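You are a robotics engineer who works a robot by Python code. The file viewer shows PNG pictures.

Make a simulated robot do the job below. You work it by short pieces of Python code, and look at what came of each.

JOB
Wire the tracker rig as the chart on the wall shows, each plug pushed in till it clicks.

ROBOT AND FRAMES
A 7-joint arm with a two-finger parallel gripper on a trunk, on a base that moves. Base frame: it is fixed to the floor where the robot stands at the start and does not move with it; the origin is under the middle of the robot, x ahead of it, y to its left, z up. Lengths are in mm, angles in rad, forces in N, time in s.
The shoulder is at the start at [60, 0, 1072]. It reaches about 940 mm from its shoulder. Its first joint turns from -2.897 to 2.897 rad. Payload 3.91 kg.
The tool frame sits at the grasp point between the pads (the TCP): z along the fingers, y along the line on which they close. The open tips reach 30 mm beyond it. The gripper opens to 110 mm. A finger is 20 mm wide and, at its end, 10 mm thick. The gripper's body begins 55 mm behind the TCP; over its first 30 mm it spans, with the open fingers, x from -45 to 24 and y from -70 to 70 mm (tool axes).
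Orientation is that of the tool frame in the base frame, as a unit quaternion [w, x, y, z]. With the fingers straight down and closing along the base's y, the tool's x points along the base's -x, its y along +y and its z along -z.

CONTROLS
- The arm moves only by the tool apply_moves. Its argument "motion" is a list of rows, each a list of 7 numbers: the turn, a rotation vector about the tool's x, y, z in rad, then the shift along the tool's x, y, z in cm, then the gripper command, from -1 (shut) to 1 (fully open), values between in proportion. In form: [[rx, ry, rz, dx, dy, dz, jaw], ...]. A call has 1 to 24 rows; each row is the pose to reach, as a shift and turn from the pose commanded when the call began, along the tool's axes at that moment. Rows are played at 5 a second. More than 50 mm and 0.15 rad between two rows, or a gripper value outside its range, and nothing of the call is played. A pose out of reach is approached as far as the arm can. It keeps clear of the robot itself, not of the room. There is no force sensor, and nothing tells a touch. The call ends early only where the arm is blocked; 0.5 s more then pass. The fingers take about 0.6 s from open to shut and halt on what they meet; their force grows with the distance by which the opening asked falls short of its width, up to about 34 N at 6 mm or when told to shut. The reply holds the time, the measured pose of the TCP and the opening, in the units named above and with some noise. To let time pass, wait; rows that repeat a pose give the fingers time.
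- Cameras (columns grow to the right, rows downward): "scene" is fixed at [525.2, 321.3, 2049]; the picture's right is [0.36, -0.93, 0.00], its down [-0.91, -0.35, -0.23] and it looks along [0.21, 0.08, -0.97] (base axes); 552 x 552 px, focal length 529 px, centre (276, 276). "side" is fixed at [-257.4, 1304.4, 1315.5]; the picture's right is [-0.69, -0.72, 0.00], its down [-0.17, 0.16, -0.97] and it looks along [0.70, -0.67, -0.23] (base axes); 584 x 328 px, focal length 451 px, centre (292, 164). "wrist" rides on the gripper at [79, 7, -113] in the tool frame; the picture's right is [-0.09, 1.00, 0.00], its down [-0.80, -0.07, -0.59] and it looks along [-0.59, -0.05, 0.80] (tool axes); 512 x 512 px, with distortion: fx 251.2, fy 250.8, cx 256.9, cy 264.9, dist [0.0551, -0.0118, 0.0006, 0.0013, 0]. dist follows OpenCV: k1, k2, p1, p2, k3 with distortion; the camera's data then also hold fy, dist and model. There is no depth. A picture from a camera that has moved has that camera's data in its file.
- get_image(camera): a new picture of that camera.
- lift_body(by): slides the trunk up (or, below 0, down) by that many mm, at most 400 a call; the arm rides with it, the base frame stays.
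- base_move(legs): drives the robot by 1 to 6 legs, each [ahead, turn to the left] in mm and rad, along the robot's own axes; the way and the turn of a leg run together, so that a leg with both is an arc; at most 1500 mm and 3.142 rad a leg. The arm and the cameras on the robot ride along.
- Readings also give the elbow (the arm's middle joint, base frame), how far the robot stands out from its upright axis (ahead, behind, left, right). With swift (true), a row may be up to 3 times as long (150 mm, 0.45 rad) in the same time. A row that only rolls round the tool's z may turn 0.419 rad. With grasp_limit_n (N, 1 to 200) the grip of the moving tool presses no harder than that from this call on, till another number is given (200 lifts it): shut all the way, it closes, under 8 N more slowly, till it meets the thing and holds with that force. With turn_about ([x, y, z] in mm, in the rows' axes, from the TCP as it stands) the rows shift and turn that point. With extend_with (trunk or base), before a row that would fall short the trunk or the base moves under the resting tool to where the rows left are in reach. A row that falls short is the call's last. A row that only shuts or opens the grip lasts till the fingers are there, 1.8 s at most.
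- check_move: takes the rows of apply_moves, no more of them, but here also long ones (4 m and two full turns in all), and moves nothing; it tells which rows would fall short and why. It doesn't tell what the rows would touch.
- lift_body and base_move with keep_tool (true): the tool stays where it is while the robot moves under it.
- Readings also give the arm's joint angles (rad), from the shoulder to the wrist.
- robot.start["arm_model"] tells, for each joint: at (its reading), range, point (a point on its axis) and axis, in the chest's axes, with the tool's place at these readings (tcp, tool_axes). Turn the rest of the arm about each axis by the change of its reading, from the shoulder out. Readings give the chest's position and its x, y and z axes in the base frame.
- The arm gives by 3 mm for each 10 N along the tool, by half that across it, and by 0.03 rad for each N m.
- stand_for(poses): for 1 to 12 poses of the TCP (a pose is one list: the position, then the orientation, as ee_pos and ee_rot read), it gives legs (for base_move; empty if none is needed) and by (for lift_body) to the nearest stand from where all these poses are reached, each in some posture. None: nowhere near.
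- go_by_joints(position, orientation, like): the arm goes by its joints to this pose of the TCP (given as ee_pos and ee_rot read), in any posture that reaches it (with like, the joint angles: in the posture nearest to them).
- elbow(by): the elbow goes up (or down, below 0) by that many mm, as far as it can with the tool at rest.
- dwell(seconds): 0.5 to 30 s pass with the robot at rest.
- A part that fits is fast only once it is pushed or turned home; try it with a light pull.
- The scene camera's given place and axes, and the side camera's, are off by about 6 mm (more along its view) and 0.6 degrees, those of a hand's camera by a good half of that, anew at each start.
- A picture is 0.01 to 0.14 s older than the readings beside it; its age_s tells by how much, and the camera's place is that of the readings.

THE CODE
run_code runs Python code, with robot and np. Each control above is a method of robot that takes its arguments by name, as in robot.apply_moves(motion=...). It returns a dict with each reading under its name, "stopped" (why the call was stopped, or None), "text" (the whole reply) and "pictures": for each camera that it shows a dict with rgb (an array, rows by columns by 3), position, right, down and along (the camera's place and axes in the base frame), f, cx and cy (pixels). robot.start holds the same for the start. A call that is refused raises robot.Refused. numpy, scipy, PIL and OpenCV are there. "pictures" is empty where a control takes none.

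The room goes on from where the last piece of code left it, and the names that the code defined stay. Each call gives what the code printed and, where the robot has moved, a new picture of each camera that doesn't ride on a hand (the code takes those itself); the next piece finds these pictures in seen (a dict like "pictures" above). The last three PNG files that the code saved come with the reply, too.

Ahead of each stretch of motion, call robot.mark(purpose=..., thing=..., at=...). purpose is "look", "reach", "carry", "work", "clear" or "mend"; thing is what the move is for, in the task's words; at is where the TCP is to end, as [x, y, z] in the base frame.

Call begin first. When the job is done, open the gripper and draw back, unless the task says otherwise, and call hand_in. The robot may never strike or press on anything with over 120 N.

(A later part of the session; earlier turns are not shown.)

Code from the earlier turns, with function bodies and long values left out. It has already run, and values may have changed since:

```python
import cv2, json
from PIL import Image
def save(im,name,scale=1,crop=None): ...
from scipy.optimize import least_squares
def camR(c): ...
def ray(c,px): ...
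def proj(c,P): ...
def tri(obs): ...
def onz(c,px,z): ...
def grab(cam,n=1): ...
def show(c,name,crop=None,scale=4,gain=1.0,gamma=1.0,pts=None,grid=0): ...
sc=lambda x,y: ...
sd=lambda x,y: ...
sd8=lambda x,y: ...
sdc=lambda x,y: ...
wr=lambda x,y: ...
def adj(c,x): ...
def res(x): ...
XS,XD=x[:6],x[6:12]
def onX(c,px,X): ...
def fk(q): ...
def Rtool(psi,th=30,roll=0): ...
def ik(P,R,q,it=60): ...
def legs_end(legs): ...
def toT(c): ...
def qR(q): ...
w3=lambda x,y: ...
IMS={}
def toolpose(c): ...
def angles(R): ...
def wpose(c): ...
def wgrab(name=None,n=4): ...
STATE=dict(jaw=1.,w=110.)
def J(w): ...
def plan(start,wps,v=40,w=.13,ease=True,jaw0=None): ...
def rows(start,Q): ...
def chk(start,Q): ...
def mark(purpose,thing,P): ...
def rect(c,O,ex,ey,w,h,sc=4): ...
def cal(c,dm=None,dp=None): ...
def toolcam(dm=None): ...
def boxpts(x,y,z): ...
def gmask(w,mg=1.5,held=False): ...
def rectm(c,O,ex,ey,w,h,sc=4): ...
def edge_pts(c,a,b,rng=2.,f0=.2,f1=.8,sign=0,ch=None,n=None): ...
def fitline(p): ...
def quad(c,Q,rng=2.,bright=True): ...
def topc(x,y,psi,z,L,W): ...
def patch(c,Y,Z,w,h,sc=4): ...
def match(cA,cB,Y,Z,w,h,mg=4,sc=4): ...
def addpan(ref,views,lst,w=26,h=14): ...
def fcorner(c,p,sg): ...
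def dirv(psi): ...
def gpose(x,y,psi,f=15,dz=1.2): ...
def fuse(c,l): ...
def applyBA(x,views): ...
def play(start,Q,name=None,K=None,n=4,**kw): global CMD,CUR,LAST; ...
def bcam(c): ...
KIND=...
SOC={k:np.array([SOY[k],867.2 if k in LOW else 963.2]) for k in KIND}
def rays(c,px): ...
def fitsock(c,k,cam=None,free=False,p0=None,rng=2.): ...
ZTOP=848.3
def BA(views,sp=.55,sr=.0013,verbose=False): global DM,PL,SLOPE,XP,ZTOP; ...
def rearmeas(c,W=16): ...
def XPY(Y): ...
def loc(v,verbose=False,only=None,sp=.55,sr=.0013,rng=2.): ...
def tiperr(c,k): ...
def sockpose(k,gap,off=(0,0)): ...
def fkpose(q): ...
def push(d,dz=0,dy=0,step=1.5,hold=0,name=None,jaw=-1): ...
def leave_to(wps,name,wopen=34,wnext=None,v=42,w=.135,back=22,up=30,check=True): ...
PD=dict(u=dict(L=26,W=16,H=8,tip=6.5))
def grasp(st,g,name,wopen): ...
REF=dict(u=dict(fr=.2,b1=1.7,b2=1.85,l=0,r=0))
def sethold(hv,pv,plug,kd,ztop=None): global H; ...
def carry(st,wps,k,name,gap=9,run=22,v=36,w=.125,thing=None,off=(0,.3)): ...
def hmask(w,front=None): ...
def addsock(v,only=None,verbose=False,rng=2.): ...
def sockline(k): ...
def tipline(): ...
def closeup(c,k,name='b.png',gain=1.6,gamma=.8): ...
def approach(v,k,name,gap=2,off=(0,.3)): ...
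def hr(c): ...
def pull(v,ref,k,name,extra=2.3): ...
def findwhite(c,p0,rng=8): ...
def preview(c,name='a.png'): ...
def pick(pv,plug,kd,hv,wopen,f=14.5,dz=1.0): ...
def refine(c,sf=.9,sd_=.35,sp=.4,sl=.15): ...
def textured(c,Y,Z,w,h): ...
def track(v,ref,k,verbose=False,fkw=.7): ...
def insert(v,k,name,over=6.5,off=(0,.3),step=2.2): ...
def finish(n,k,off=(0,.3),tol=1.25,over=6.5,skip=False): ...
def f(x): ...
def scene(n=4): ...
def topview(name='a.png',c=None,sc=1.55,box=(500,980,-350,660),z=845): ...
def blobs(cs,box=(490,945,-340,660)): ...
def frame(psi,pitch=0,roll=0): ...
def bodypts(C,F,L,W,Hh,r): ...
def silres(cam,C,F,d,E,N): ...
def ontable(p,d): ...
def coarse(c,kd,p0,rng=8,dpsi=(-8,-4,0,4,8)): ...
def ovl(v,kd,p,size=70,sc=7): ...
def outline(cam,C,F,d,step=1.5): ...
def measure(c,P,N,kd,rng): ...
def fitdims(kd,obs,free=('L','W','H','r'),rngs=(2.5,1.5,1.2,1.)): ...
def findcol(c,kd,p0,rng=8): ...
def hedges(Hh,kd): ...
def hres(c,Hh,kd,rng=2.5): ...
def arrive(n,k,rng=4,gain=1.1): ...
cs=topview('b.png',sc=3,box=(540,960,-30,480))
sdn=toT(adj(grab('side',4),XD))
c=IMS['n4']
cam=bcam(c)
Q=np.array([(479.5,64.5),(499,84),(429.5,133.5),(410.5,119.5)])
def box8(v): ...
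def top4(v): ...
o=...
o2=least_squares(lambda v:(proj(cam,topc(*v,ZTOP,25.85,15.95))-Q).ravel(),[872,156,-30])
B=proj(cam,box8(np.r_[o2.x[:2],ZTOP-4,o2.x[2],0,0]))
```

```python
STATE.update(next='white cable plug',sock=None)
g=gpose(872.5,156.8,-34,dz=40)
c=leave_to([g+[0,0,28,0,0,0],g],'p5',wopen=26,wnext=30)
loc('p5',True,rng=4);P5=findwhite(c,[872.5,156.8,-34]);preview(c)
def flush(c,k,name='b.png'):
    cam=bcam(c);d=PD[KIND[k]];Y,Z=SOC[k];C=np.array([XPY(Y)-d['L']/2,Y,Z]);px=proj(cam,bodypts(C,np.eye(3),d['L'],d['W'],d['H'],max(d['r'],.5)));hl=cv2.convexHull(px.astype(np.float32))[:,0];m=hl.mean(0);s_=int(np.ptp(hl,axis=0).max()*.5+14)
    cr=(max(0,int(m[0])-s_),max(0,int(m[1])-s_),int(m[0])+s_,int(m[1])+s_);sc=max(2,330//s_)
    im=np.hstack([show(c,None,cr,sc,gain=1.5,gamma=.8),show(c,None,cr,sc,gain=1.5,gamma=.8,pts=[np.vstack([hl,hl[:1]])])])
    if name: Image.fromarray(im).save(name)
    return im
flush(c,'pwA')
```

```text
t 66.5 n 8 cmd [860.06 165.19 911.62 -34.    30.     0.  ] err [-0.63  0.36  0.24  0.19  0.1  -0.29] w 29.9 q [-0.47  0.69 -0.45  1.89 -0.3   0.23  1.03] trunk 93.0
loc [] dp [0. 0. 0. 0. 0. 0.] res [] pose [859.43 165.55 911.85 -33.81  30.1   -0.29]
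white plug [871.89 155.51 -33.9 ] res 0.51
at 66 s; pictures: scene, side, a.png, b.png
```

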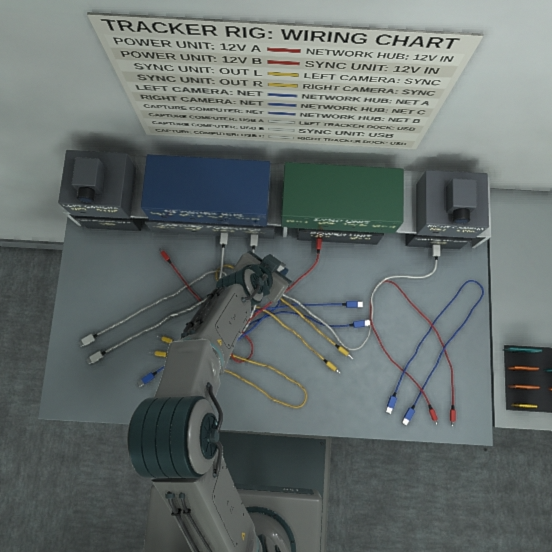

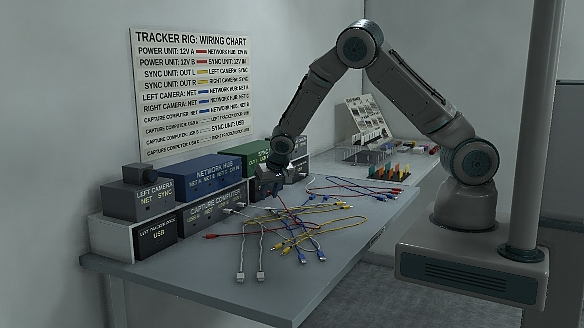

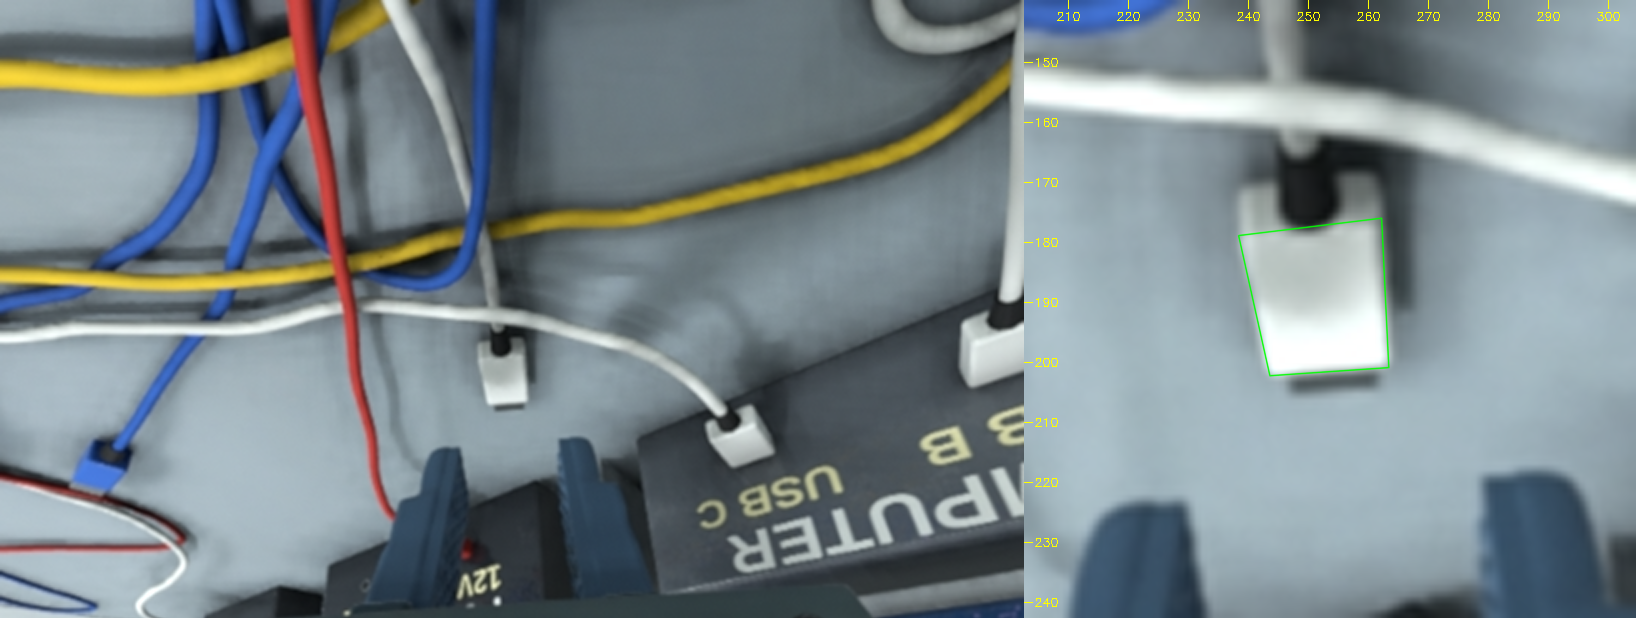

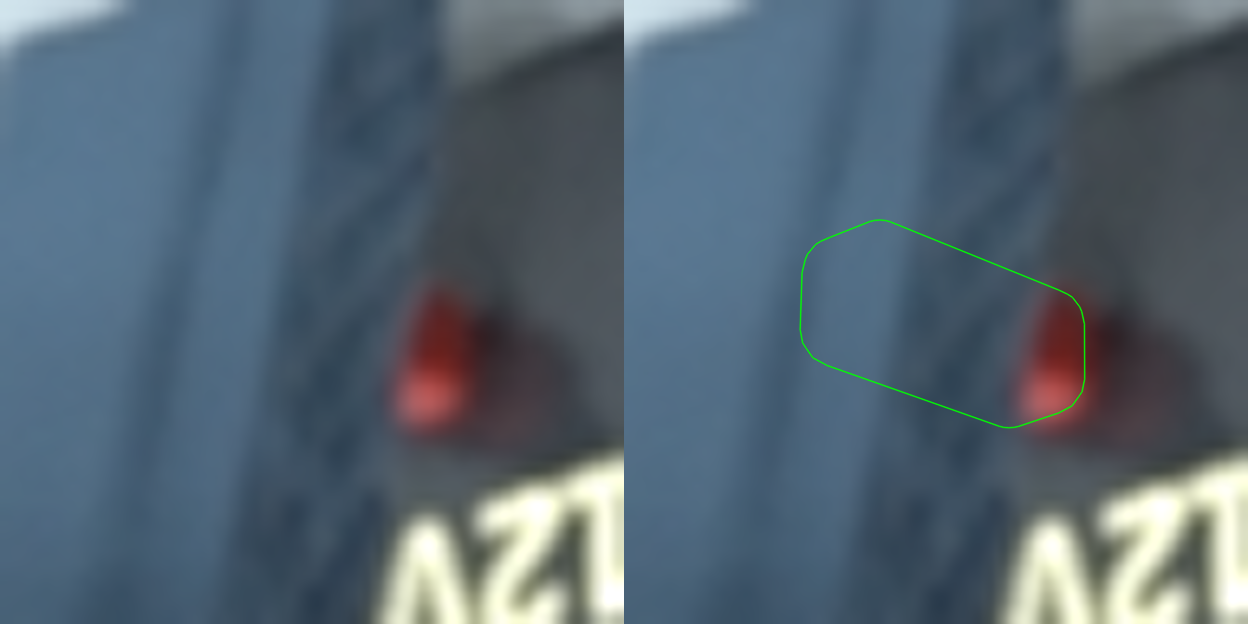

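```python
c=pick('p5',P5,'u','h5',28)
if 14<LAST['gripper_width']<16:
    refine(c,sp=1.0)
    c=carry(IMS['h5']['bpose'],[[866,158,915,-32,30],[868,100,975,-15,30]],'syUSB','i5',v=28,thing='white cable plug to SYNC UNIT: USB')
    arrive(5,'syUSB')
```

```text
t 68.7 n 7 cmd [859.86 163.6  872.62 -33.9   30.     0.  ] err [-0.86  2.43  0.17  0.05 -0.4   0.35] w 14.7 q [-0.46  0.77 -0.44  1.89 -0.29  0.15  1.04] trunk 93.0
pose [859.24 166.26 872.55 -33.79  29.58   0.31] fwd 16.50 down 27.93
res-ref {'fr': -2.0, 'rl': -1.0, 'l': 0.3, 'r': 0.2}
refine fwd,up,pitch,lat [-1.53 -0.31 -1.71 -0.02]
hold {'fr': -0.2, 'rl': 0.1, 'l': 0.0, 'r': -0.1}
t 71.6 n 12 cmd [903.22  59.03 992.17  -0.02  31.29   0.  ] err [ 0.11  0.08  1.04 -0.44 -0.12 -0.31] w 14.6 q [ 0.48  0.59  0.39  1.74 -0.34  0.32  0.07] trunk 93.0
elbow [459.0, 217.3, 1365.9]
refine fwd,up,pitch,lat [-0.08 -0.03 -0.01 -0.01]
hold {'fr': 0.0, 'rl': 0.0, 'l': -0.1, 'r': 0.1}
   syL [0.7  0.38] rms 2.9 con 94 frac 1.00 sc 1.20
   sy12 [1.74 0.11] rms 1.8 con 88 frac 1.00 sc 1.15
   syR [0.54 0.09] rms 2.5 con 92 frac 1.00 sc 1.14
   pwB [ 0.48 -0.06] rms 2.3 con 76 frac 1.00 sc 0.83
loc ['syL', 'sy12', 'syR', 'pwB'] dp [ 0.03 -0.71 -0.2  -0.22 -0.19  0.28] res [-0.08 -0.78 -4.52  0.39  0.28 -0.01  0.61  0.22] pose [903.36  58.4  993.02  -0.44  31.18  -0.32]
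tip-socket [-9.   -1.06  1.04] yaw,pitch [-0.44 -0.12] roll -0.32
at 72 s; pictures: scene, side, a.png, b.png
```

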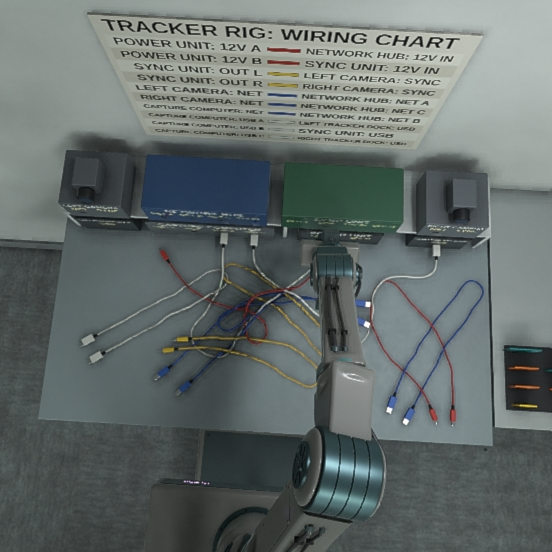

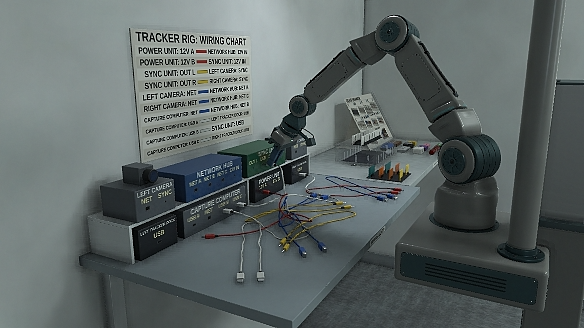

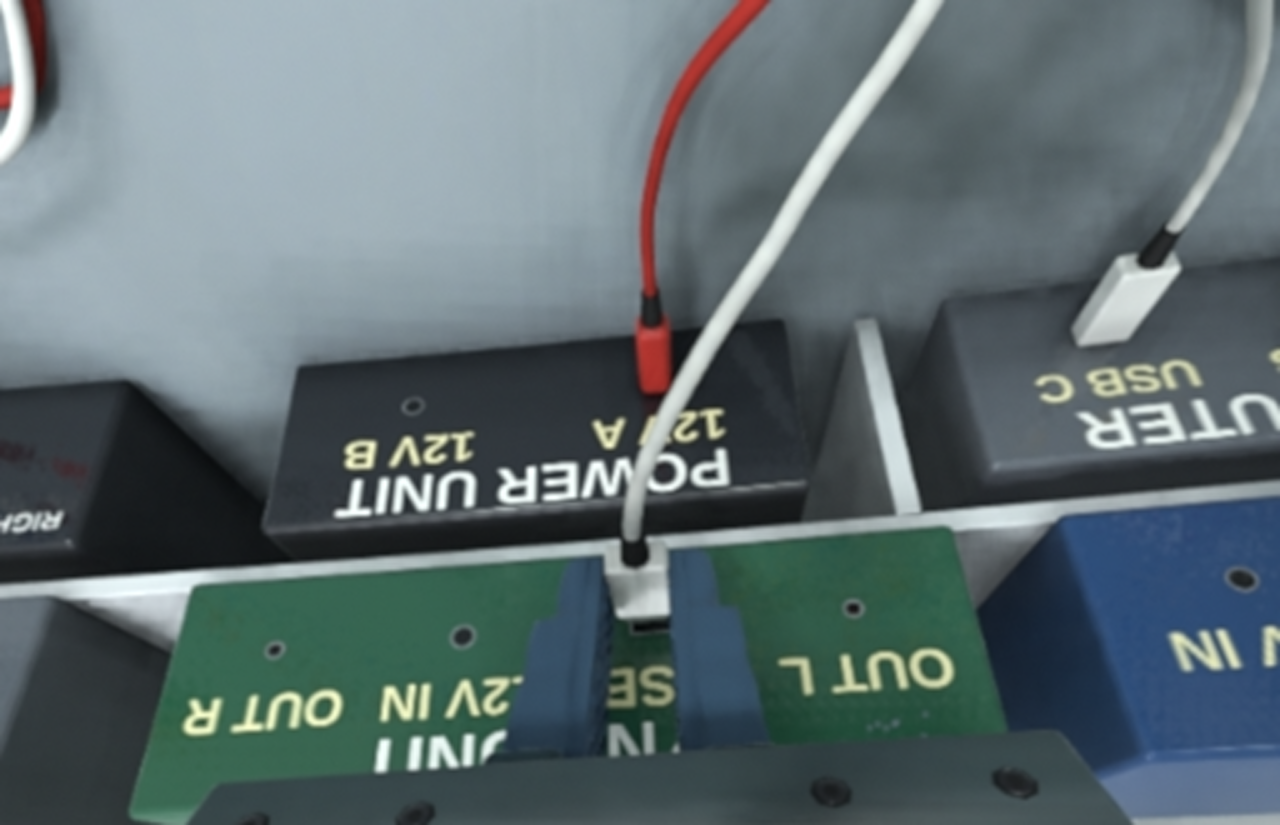

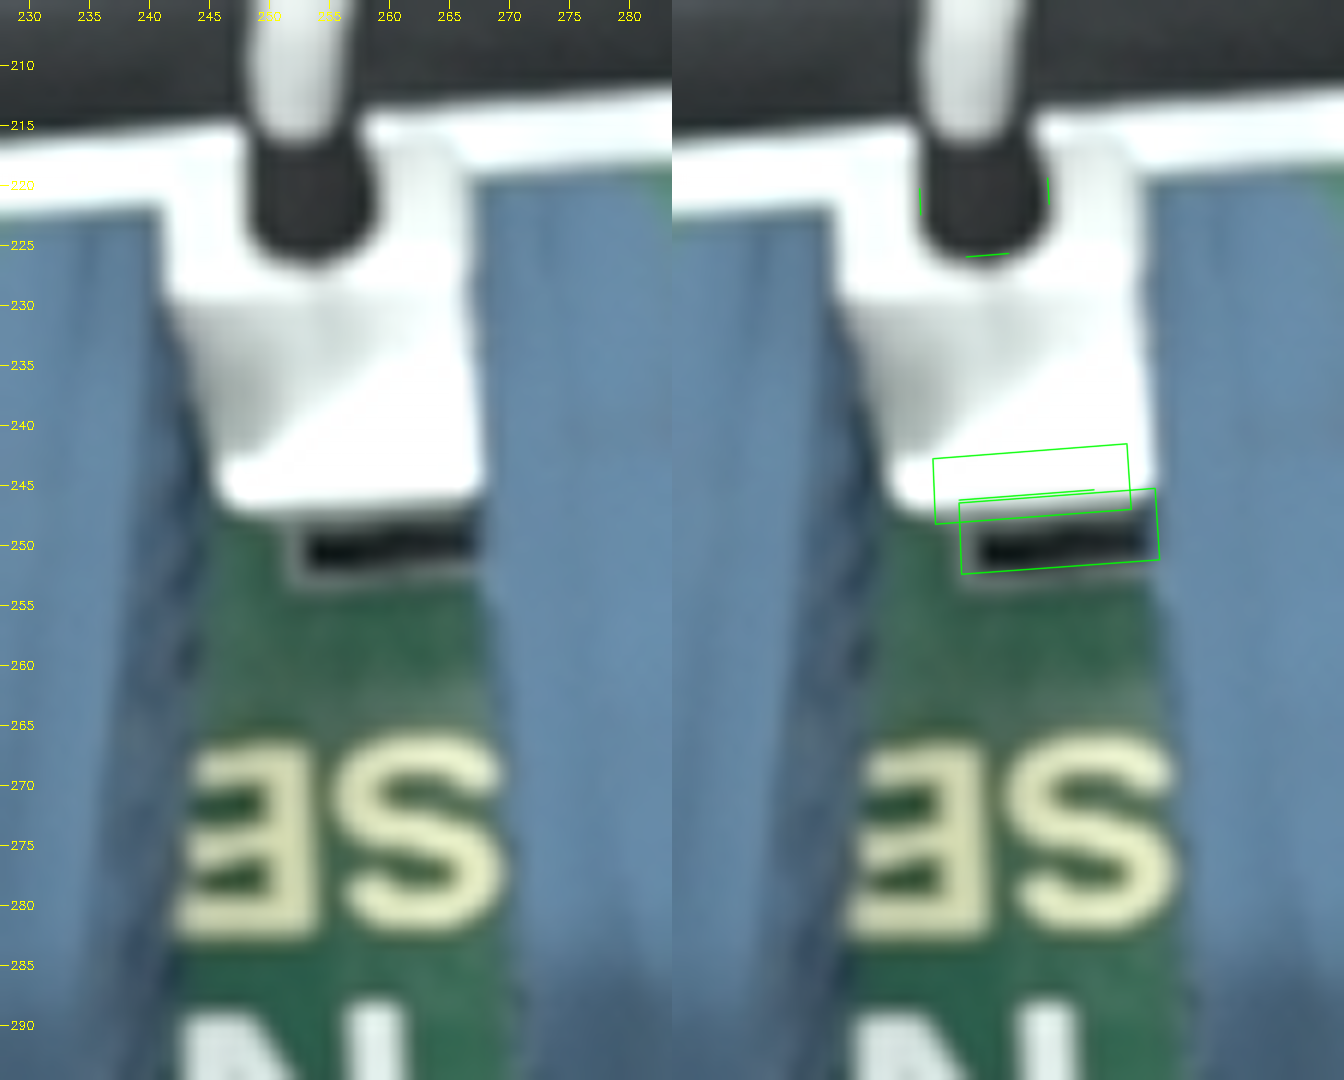

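```python
VIEWS=['W1','m1','p1','g1','h1','i1','p2','i2','i3','p4','i5'];x=BA(VIEWS)
SOC['syUSB']=(SOC['syL']+SOC['sy12'])/2;print({k:SOC[k].round(1).tolist() for k in SOC});ZT=ZTOP-8
c=IMS['i5'];tiperr(c,'syUSB');closeup(c,'syUSB','a.png')
ok=finish(5,'syUSB')
```

```text
cost 30.7 399 dm [ 3.39  1.12 -2.76 -0.47  0.13  1.15] +- [0.3  0.26 0.42 1.3  1.39 0.86]
XP,slope,ztop,L,W,fo,fx,zl,zu [947.71   1.22 848.8   25.84  15.94   0.84  -0.29 868.37 964.24] +- [0.46 1.53 0.38 0.29 0.19 0.16 0.14 0.37 0.36]
{'lcNET': [581.0, 964.2], 'lcSYNC': [521.0, 964.2], 'hubA': [405.1, 964.2], 'hubB': [345.2, 964.2], 'hubC': [285.1, 964.2], 'hub12': [225.1, 964.2], 'syL': [120.1, 964.3], 'syUSB': [60.1, 964.2], 'sy12': [0.2, 964.2], 'syR': [-59.7, 964.2], 'rcNET': [-174.6, 964.2], 'rcSYNC': [-234.7, 964.3], 'ldUSB': [551.0, 868.4], 'ccA': [419.9, 868.4], 'ccNET': [355.0, 868.4], 'ccB': [284.9, 868.3], 'ccC': [215.0, 868.4], 'pwA': [65.2, 868.4], 'pwB': [-24.6, 868.4], 'rdUSB': [-204.3, 868.4]}
tip-socket [-8.86 -2.1   0.89] yaw,pitch [-0.45 -0.12] roll -0.35
t 72.5 n 3 cmd [909.36  60.22 992.33  -0.07  31.3    0.  ] err [-0.83  0.14 -0.86  0.16 -0.1   0.19] w 14.6 q [ 0.49  0.61  0.41  1.71 -0.33  0.34  0.05] trunk 93.0
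track n 11 centre 1 dp [0.53 0.02 0.86] maxres 0.5 pose [909.05  60.38 992.33   0.05  31.22   0.19]
tip-socket [-3.34  0.33  0.25] yaw,pitch [ 0.05 -0.08] roll 0.19
t 74.5 n 8 cmd [925.36  60.22 992.33  -0.07  31.3    0.  ] err [-7.07  0.01 -0.05  0.01 -0.53  0.27] w 14.6 q [ 0.48  0.64  0.4   1.66 -0.33  0.37  0.05] trunk 93.0
track n 10 centre 1 dp [ 0.46 -0.35  0.3 ] maxres 0.4 pose [918.75  59.89 992.58  -0.11  30.73   0.25]
tip-socket [ 6.11 -0.23  0.19] yaw,pitch [-0.11 -0.57] roll 0.25
hold {'fr': -0.0, 'rl': -0.1, 'l': -0.1, 'r': -0.0}
t 75.4 n 3 cmd [915.95  60.22 992.33  -0.07  31.3    0.  ] err [ 2.02 -0.12 -0.96  0.03  0.68  0.22] w 14.6 q [ 0.48  0.62  0.4   1.69 -0.33  0.33  0.05] trunk 93.0
track n 10 centre 1 dp [ 0.11 -0.2   0.53] maxres 0.6 pose [918.08  59.9  991.9   -0.03  32.01   0.21]
tip-socket [ 6.07 -0.2   0.3 ] yaw,pitch [-0.03  0.71] roll 0.21
hold {'fr': 0.0, 'rl': -0.1, 'l': -0.1, 'r': -0.0}
HOLDS
at 75 s; pictures: scene, side, a.png, b.png
```

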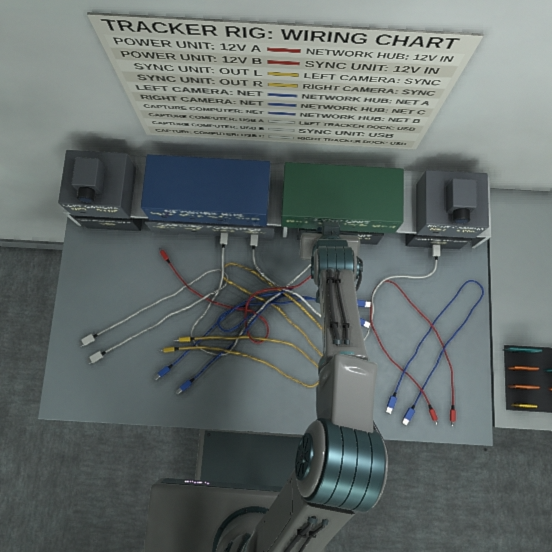

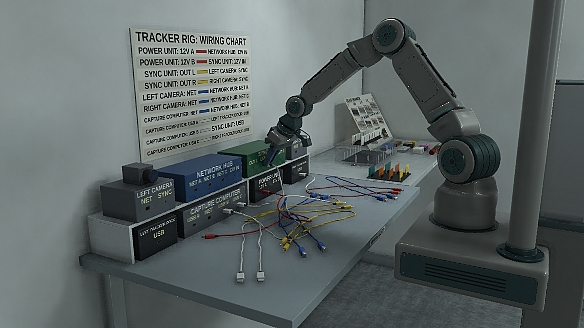

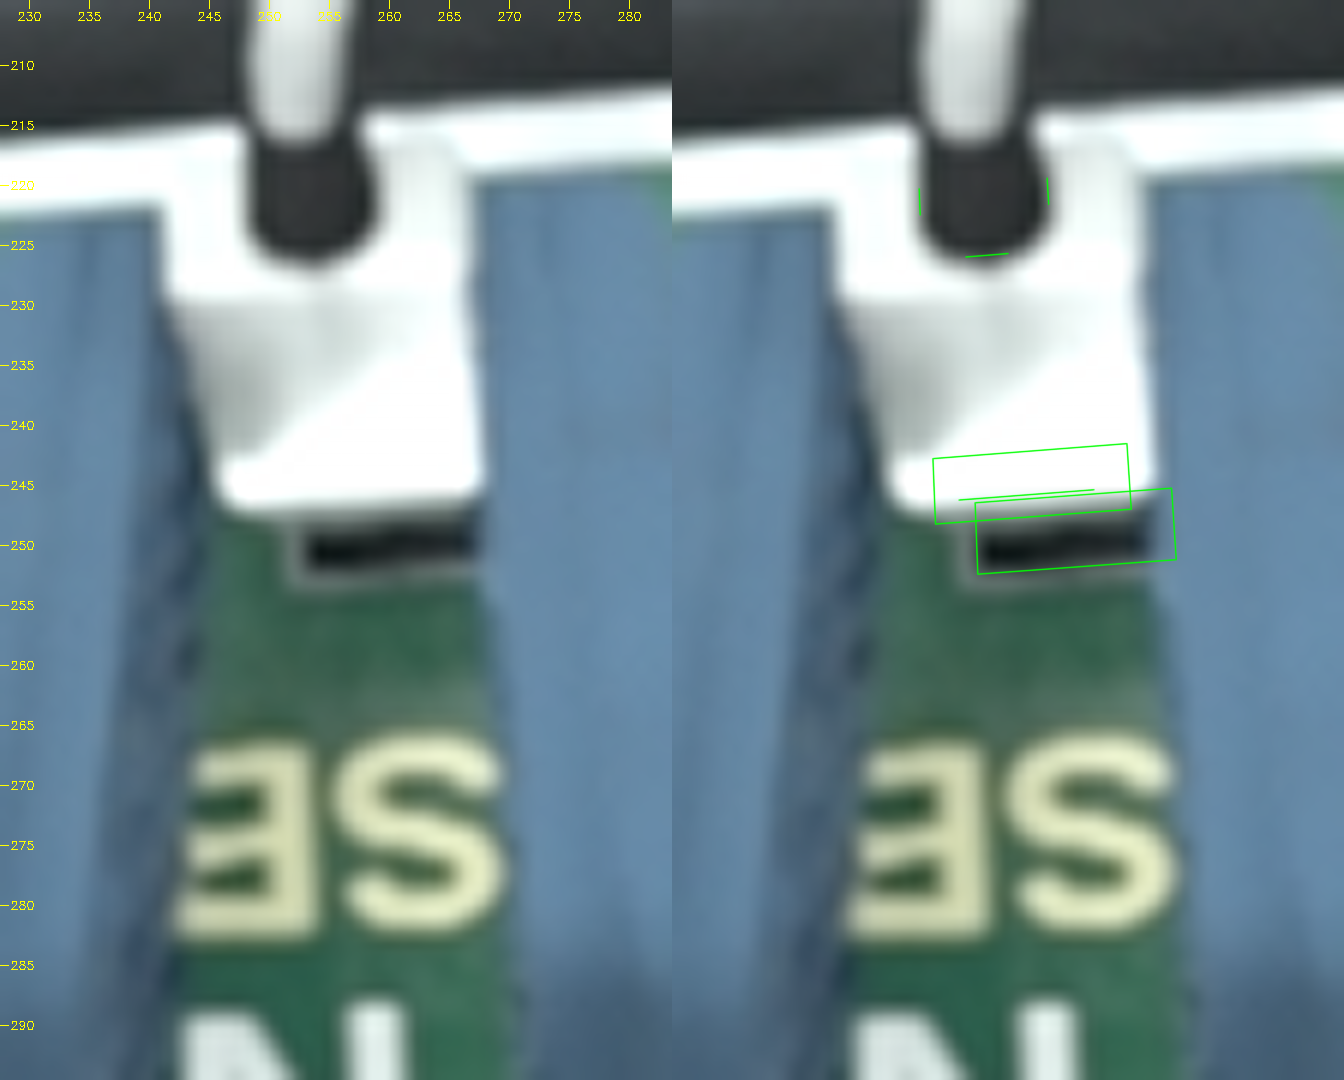

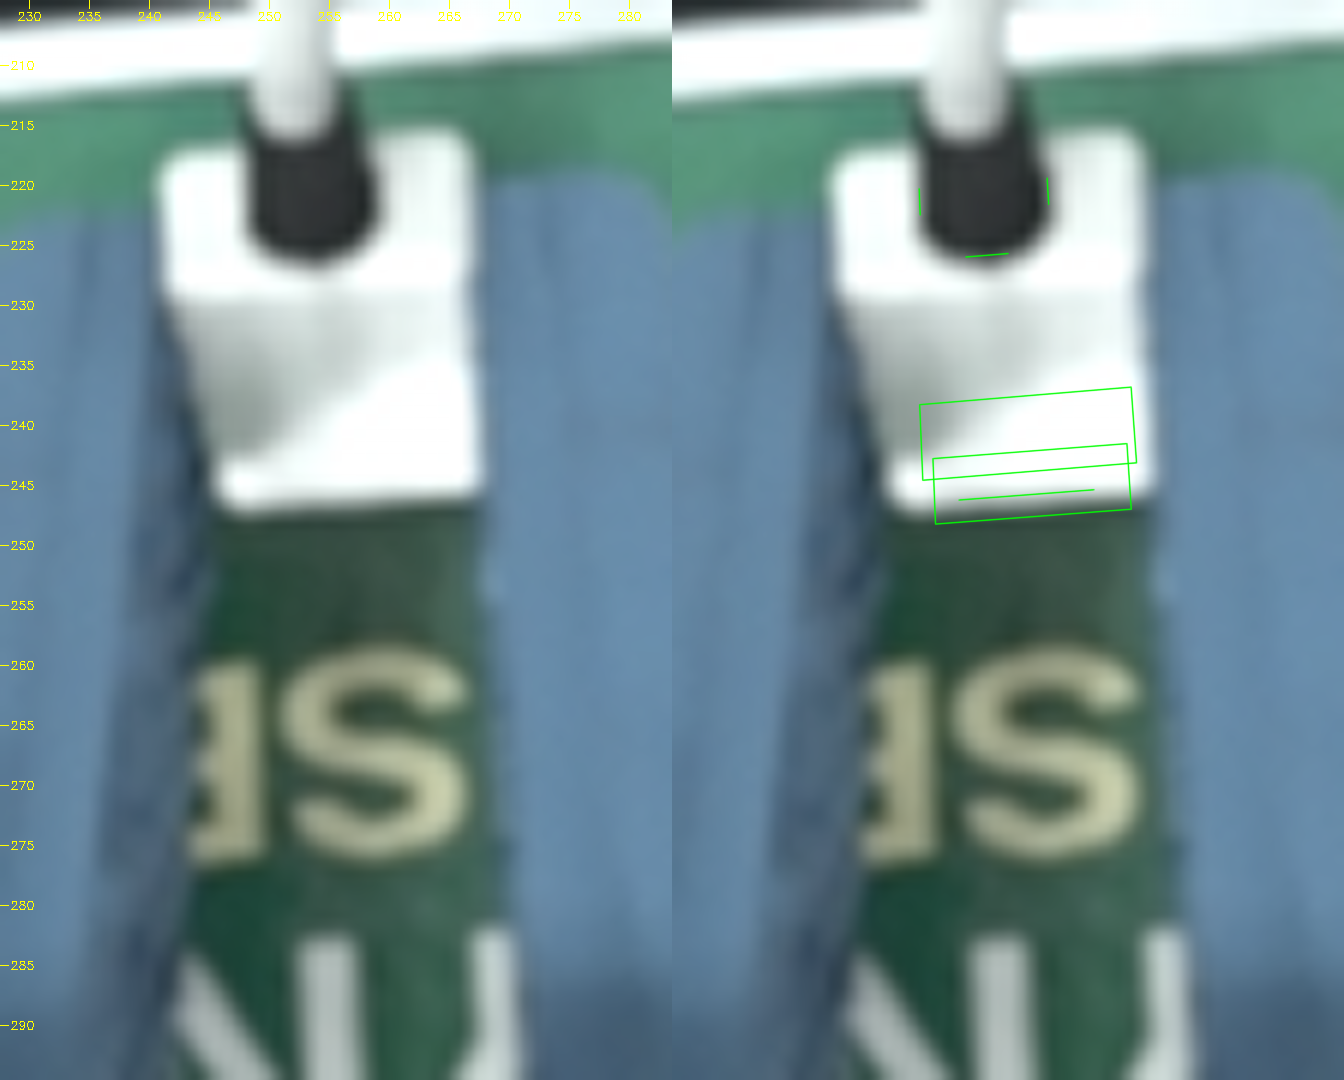

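```python
def near(bl,nm,p):
    b=min([b for b in bl if b[0]==nm],key=lambda b:np.linalg.norm(b[1]-p[:2]));a=b[2]+180*round((p[2]-b[2])/180);return np.array([*b[1],a])
import io,contextlib
def qblobs():
    with contextlib.redirect_stdout(io.StringIO()): return blobs(scene())
p=near(qblobs(),'red',[891,421,41]);print(p)
STATE.update(next='red cable plug',sock=None)
g=gpose(*p,dz=40)
c=leave_to([[860,230,1035,15,30],g+[-8,-12,60,-3,0,0],g],'p6',wopen=30,wnext=27)
loc('p6',True,rng=4);P6=findcol(c,'p',p);preview(c);cs=topview('b.png',sc=2.2,box=(520,960,-150,560))
```

```text
[892.95 423.61  37.57]
t 79.1 n 13 cmd [881.07 414.46 911.8   37.57  30.     0.  ] err [-0.35 -1.36 -0.8  -0.06  0.21 -0.28] w 27.7 q [-0.04  0.79  0.44  1.68 -0.52  0.24  0.09] trunk 93.0
   ldUSB [-1.12 -1.1 ] rms 2.2 con 87 frac 0.45 sc 0.60
   ccNET [-0.33 -1.42] rms 3.1 con 78 frac 1.00 sc 1.22
loc ['ldUSB', 'ccNET'] dp [ 0.23  0.3   1.28 -0.07 -0.25  0.23] res [0.31 0.05 0.03 0.44] pose [880.94 413.4  912.27  37.53  30.22  -0.29]
p plug [891.69 423.03  37.31] rms 0.13 n 50
at 79 s; pictures: scene, side, a.png, b.png
```

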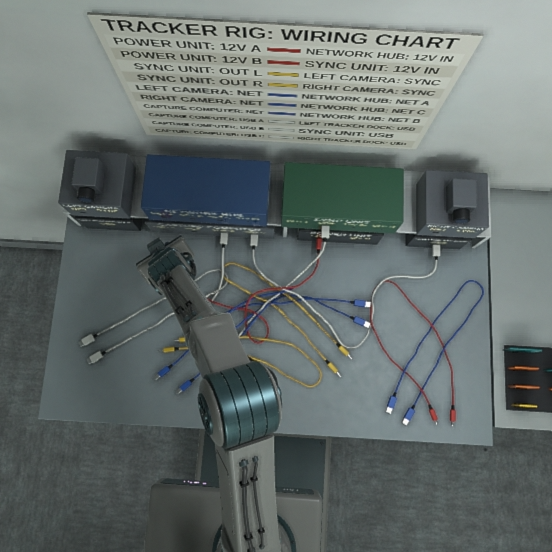

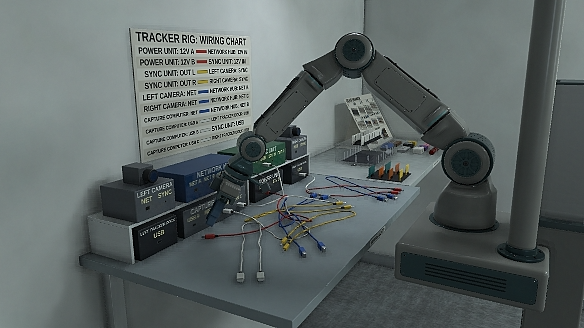

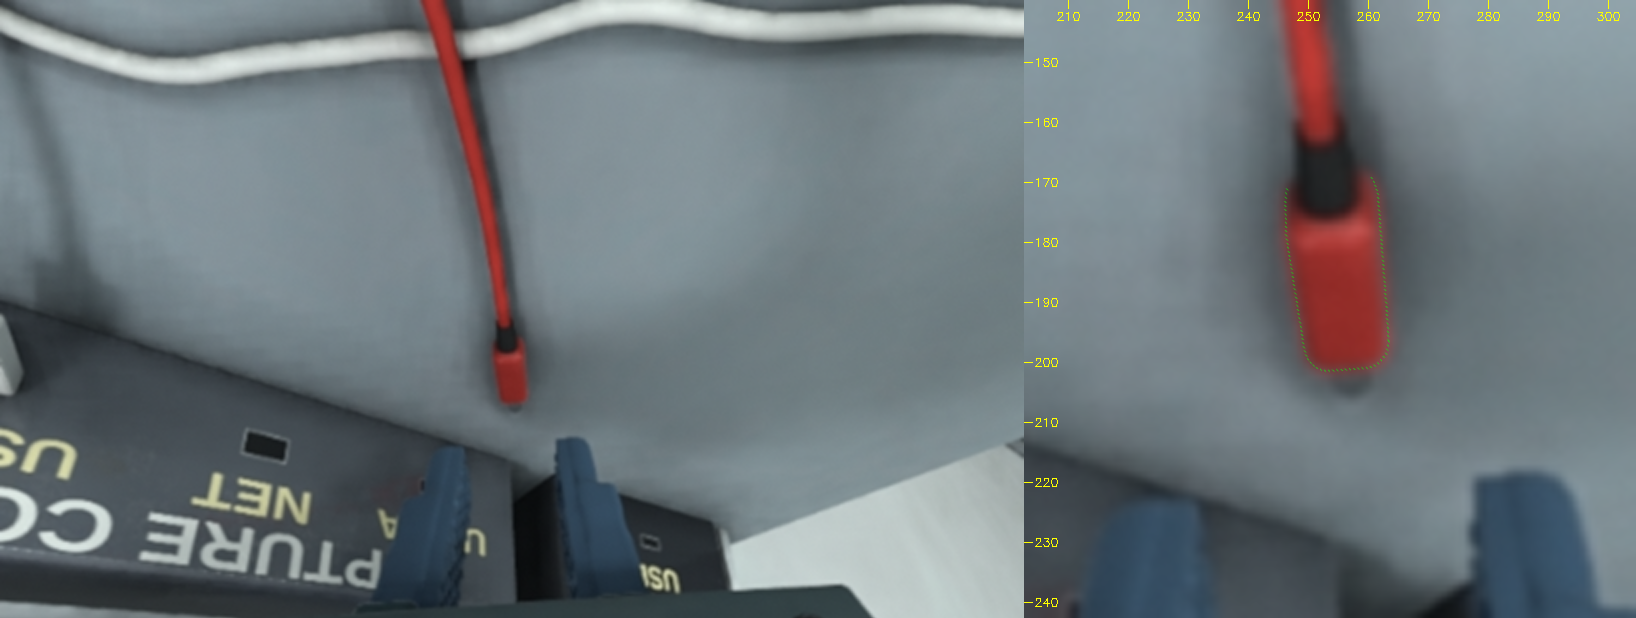

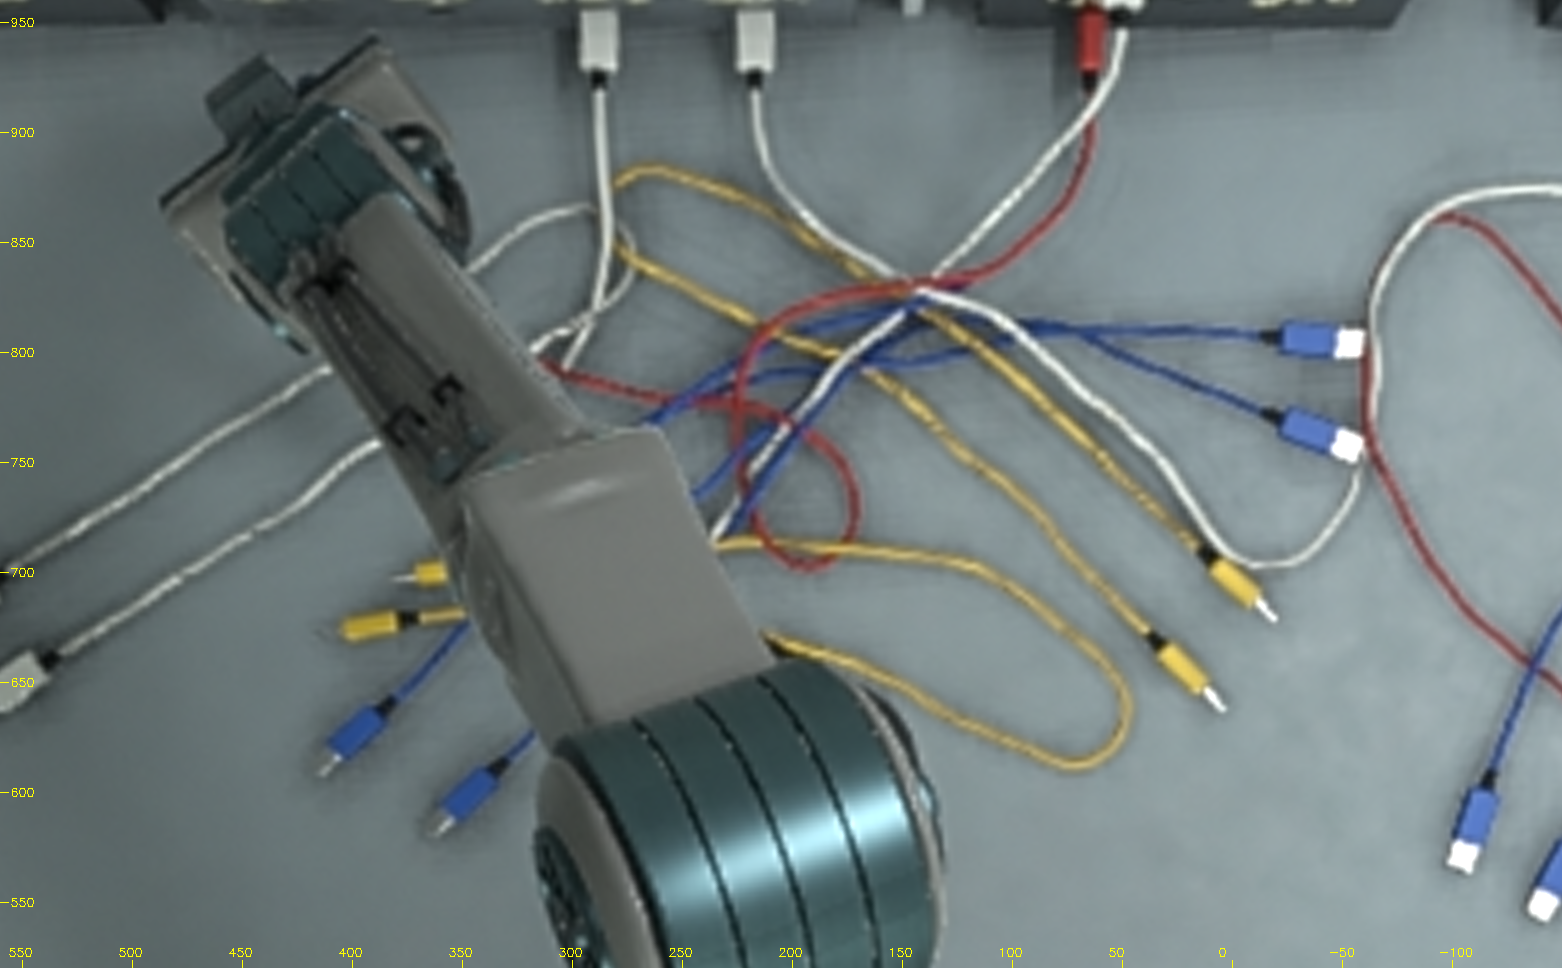

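```python
REF['p']=dict(fr=0,rl=.2,l=.5,r=-.1)
c=pick('p6',P6,'p','h6',25,f=15.5)
if 9<LAST['gripper_width']<11:
    refine(c,sp=.8)
    c=carry(IMS['h6']['bpose'],[[872,408,930,35,30],[850,290,985,5,30]],'hub12','i6',gap=11,v=30,thing='red cable plug to NETWORK HUB: 12V IN')
    arrive(6,'hub12')
```

```text
t 81.5 n 7 cmd [879.36 413.63 872.8   37.31  30.     0.  ] err [ 0.07  0.96 -1.38  0.12 -0.06  0.32] w 9.5 q [-0.08  0.85  0.39  1.68 -0.53  0.18  0.1 ] trunk 93.0
pose [879.11 414.12 871.69  37.49  29.89   0.32] fwd 15.40 down 25.39
res-ref {'fr': -1.6, 'rl': -1.7, 'l': -0.9, 'r': -0.1}
refine fwd,up,pitch,lat [-1.24 -0.48 -0.21  0.09]
hold {'fr': -0.2, 'rl': -0.1, 'l': -0.8, 'r': -0.2}
t 84.4 n 13 cmd [901.18 225.01 990.36  -0.07  30.1    0.  ] err [-0.93 -0.4   1.1  -0.    0.13 -0.1 ] w 9.5 q [-0.05  0.55  0.09  1.77 -0.33  0.32  0.39] trunk 93.0
elbow [434.1, 332.5, 1377.9]
refine fwd,up,pitch,lat [ 0.01 -0.02  0.03  0.03]
hold {'fr': 0.0, 'rl': -0.1, 'l': -0.2, 'r': -0.0}
   hubB [-0.04  0.06] rms 3.0 con 80 frac 1.00 sc 1.22
   hubC [-0.04  0.03] rms 2.8 con 74 frac 1.00 sc 1.18
   syL [-0.54  0.02] rms 2.0 con 87 frac 1.00 sc 1.13
   ccA [-0.06 -0.15] rms 2.8 con 72 frac 1.00 sc 0.89
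   ccNET [-0.05 -0.11] rms 4.0 con 84 frac 1.00 sc 0.87
loc ['hubB', 'hubC', 'syL', 'ccA', 'ccNET'] dp [ 0.41  0.16 -0.18  0.41 -0.12 -0.06] res [-0.03 -0.15 -0.23 -0.04  0.31 -0.14  0.14  0.29 -0.03  0.04] pose [900.66 224.77 991.27  -0.08  30.24  -0.08]
tip-socket [-11.45  -0.25   1.29] yaw,pitch [-0.08  0.16] roll -0.08
at 85 s; pictures: scene, side, a.png, b.png
```

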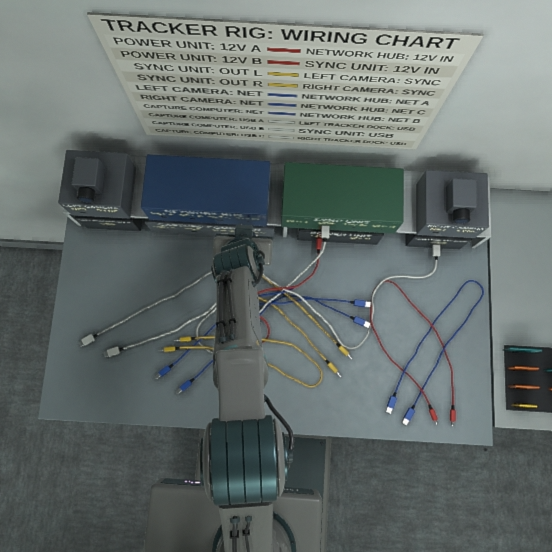

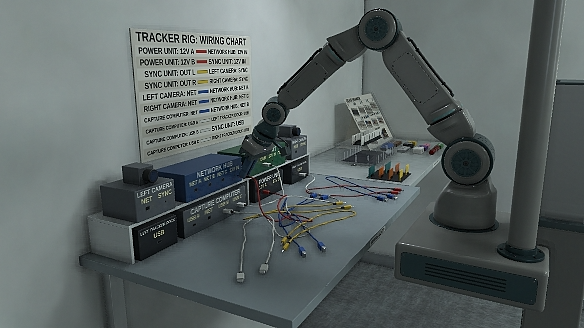

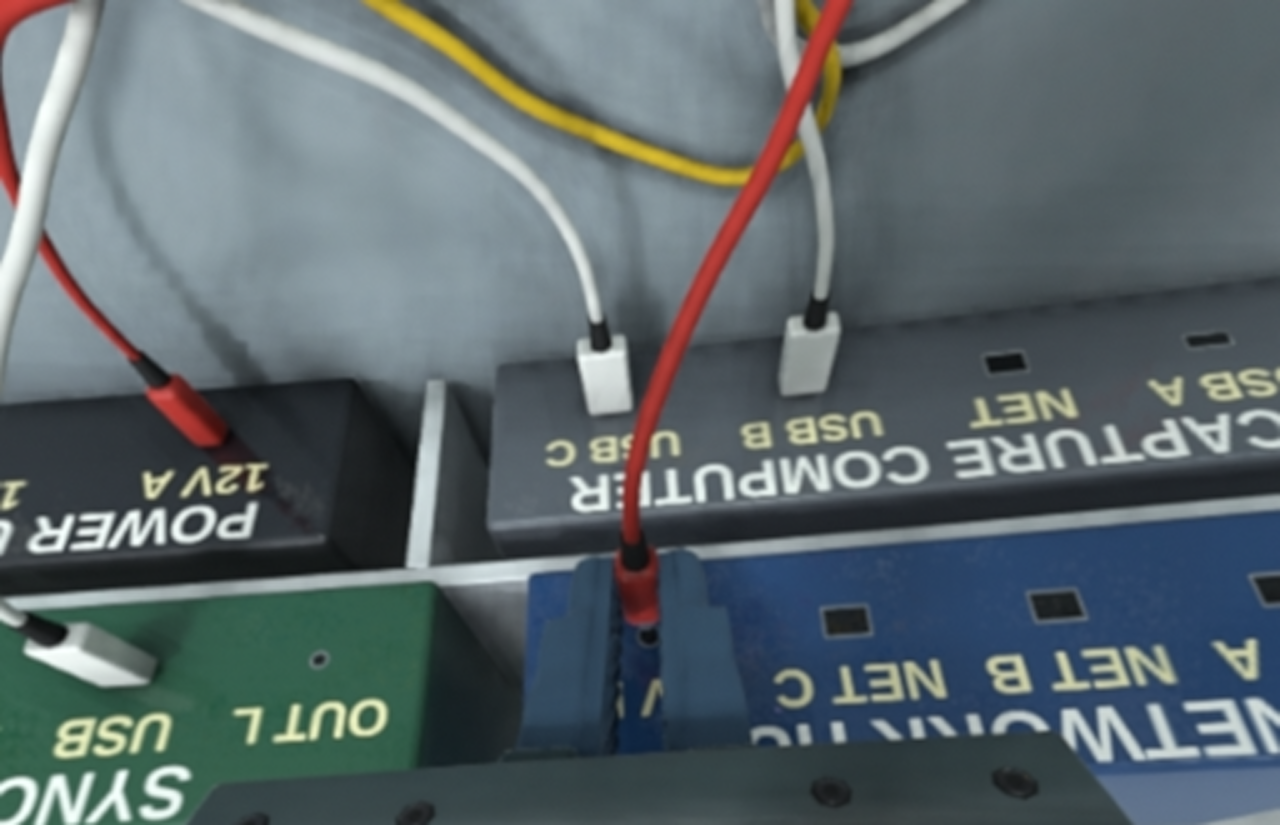

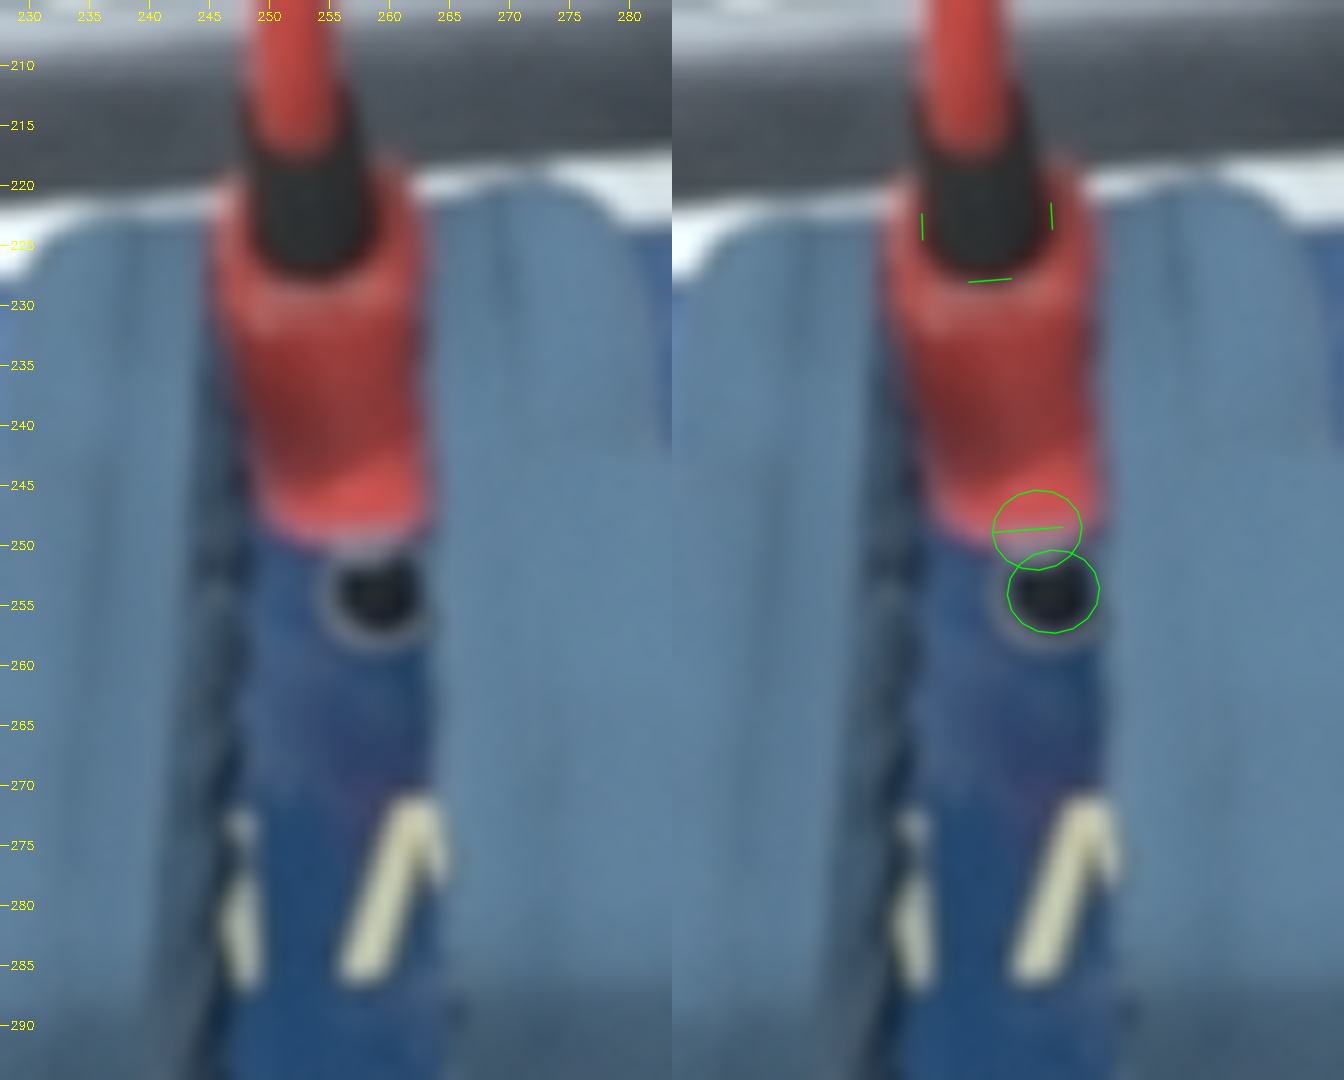

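```python
ok=finish(6,'hub12',off=(0.15,.55))
```

```text
t 85.4 n 3 cmd [909.18 225.13 990.63  -0.07  30.07   0.  ] err [-0.1   0.78 -1.01  0.03  0.15 -0.05] w 9.5 q [-0.05  0.57  0.1   1.74 -0.33  0.33  0.39] trunk 93.0
track n 15 centre 0 dp [-0.48 -0.47  0.83] maxres 0.7 pose [908.6  225.43 990.45  -0.07  30.24  -0.08]
tip-socket [-3.51  0.41  0.47] yaw,pitch [-0.07  0.17] roll -0.08
t 87.8 n 9 cmd [927.18 225.13 990.63  -0.07  30.07   0.  ] err [-7.18  0.06  0.89  0.05 -1.32 -0.25] w 9.5 q [-0.01  0.6   0.15  1.67 -0.35  0.4   0.39] trunk 93.0
track n 14 centre 0 dp [-0.26  0.11  0.07] maxres 1.1 pose [919.74 225.29 991.6   -0.08  28.73  -0.31]
tip-socket [6.94 0.16 0.69] yaw,pitch [-0.09 -1.35] roll -0.31
hold {'fr': 0.6, 'rl': -0.1, 'l': -0.3, 'r': 0.1}
not home
at 88 s; pictures: scene, side, b.png
```

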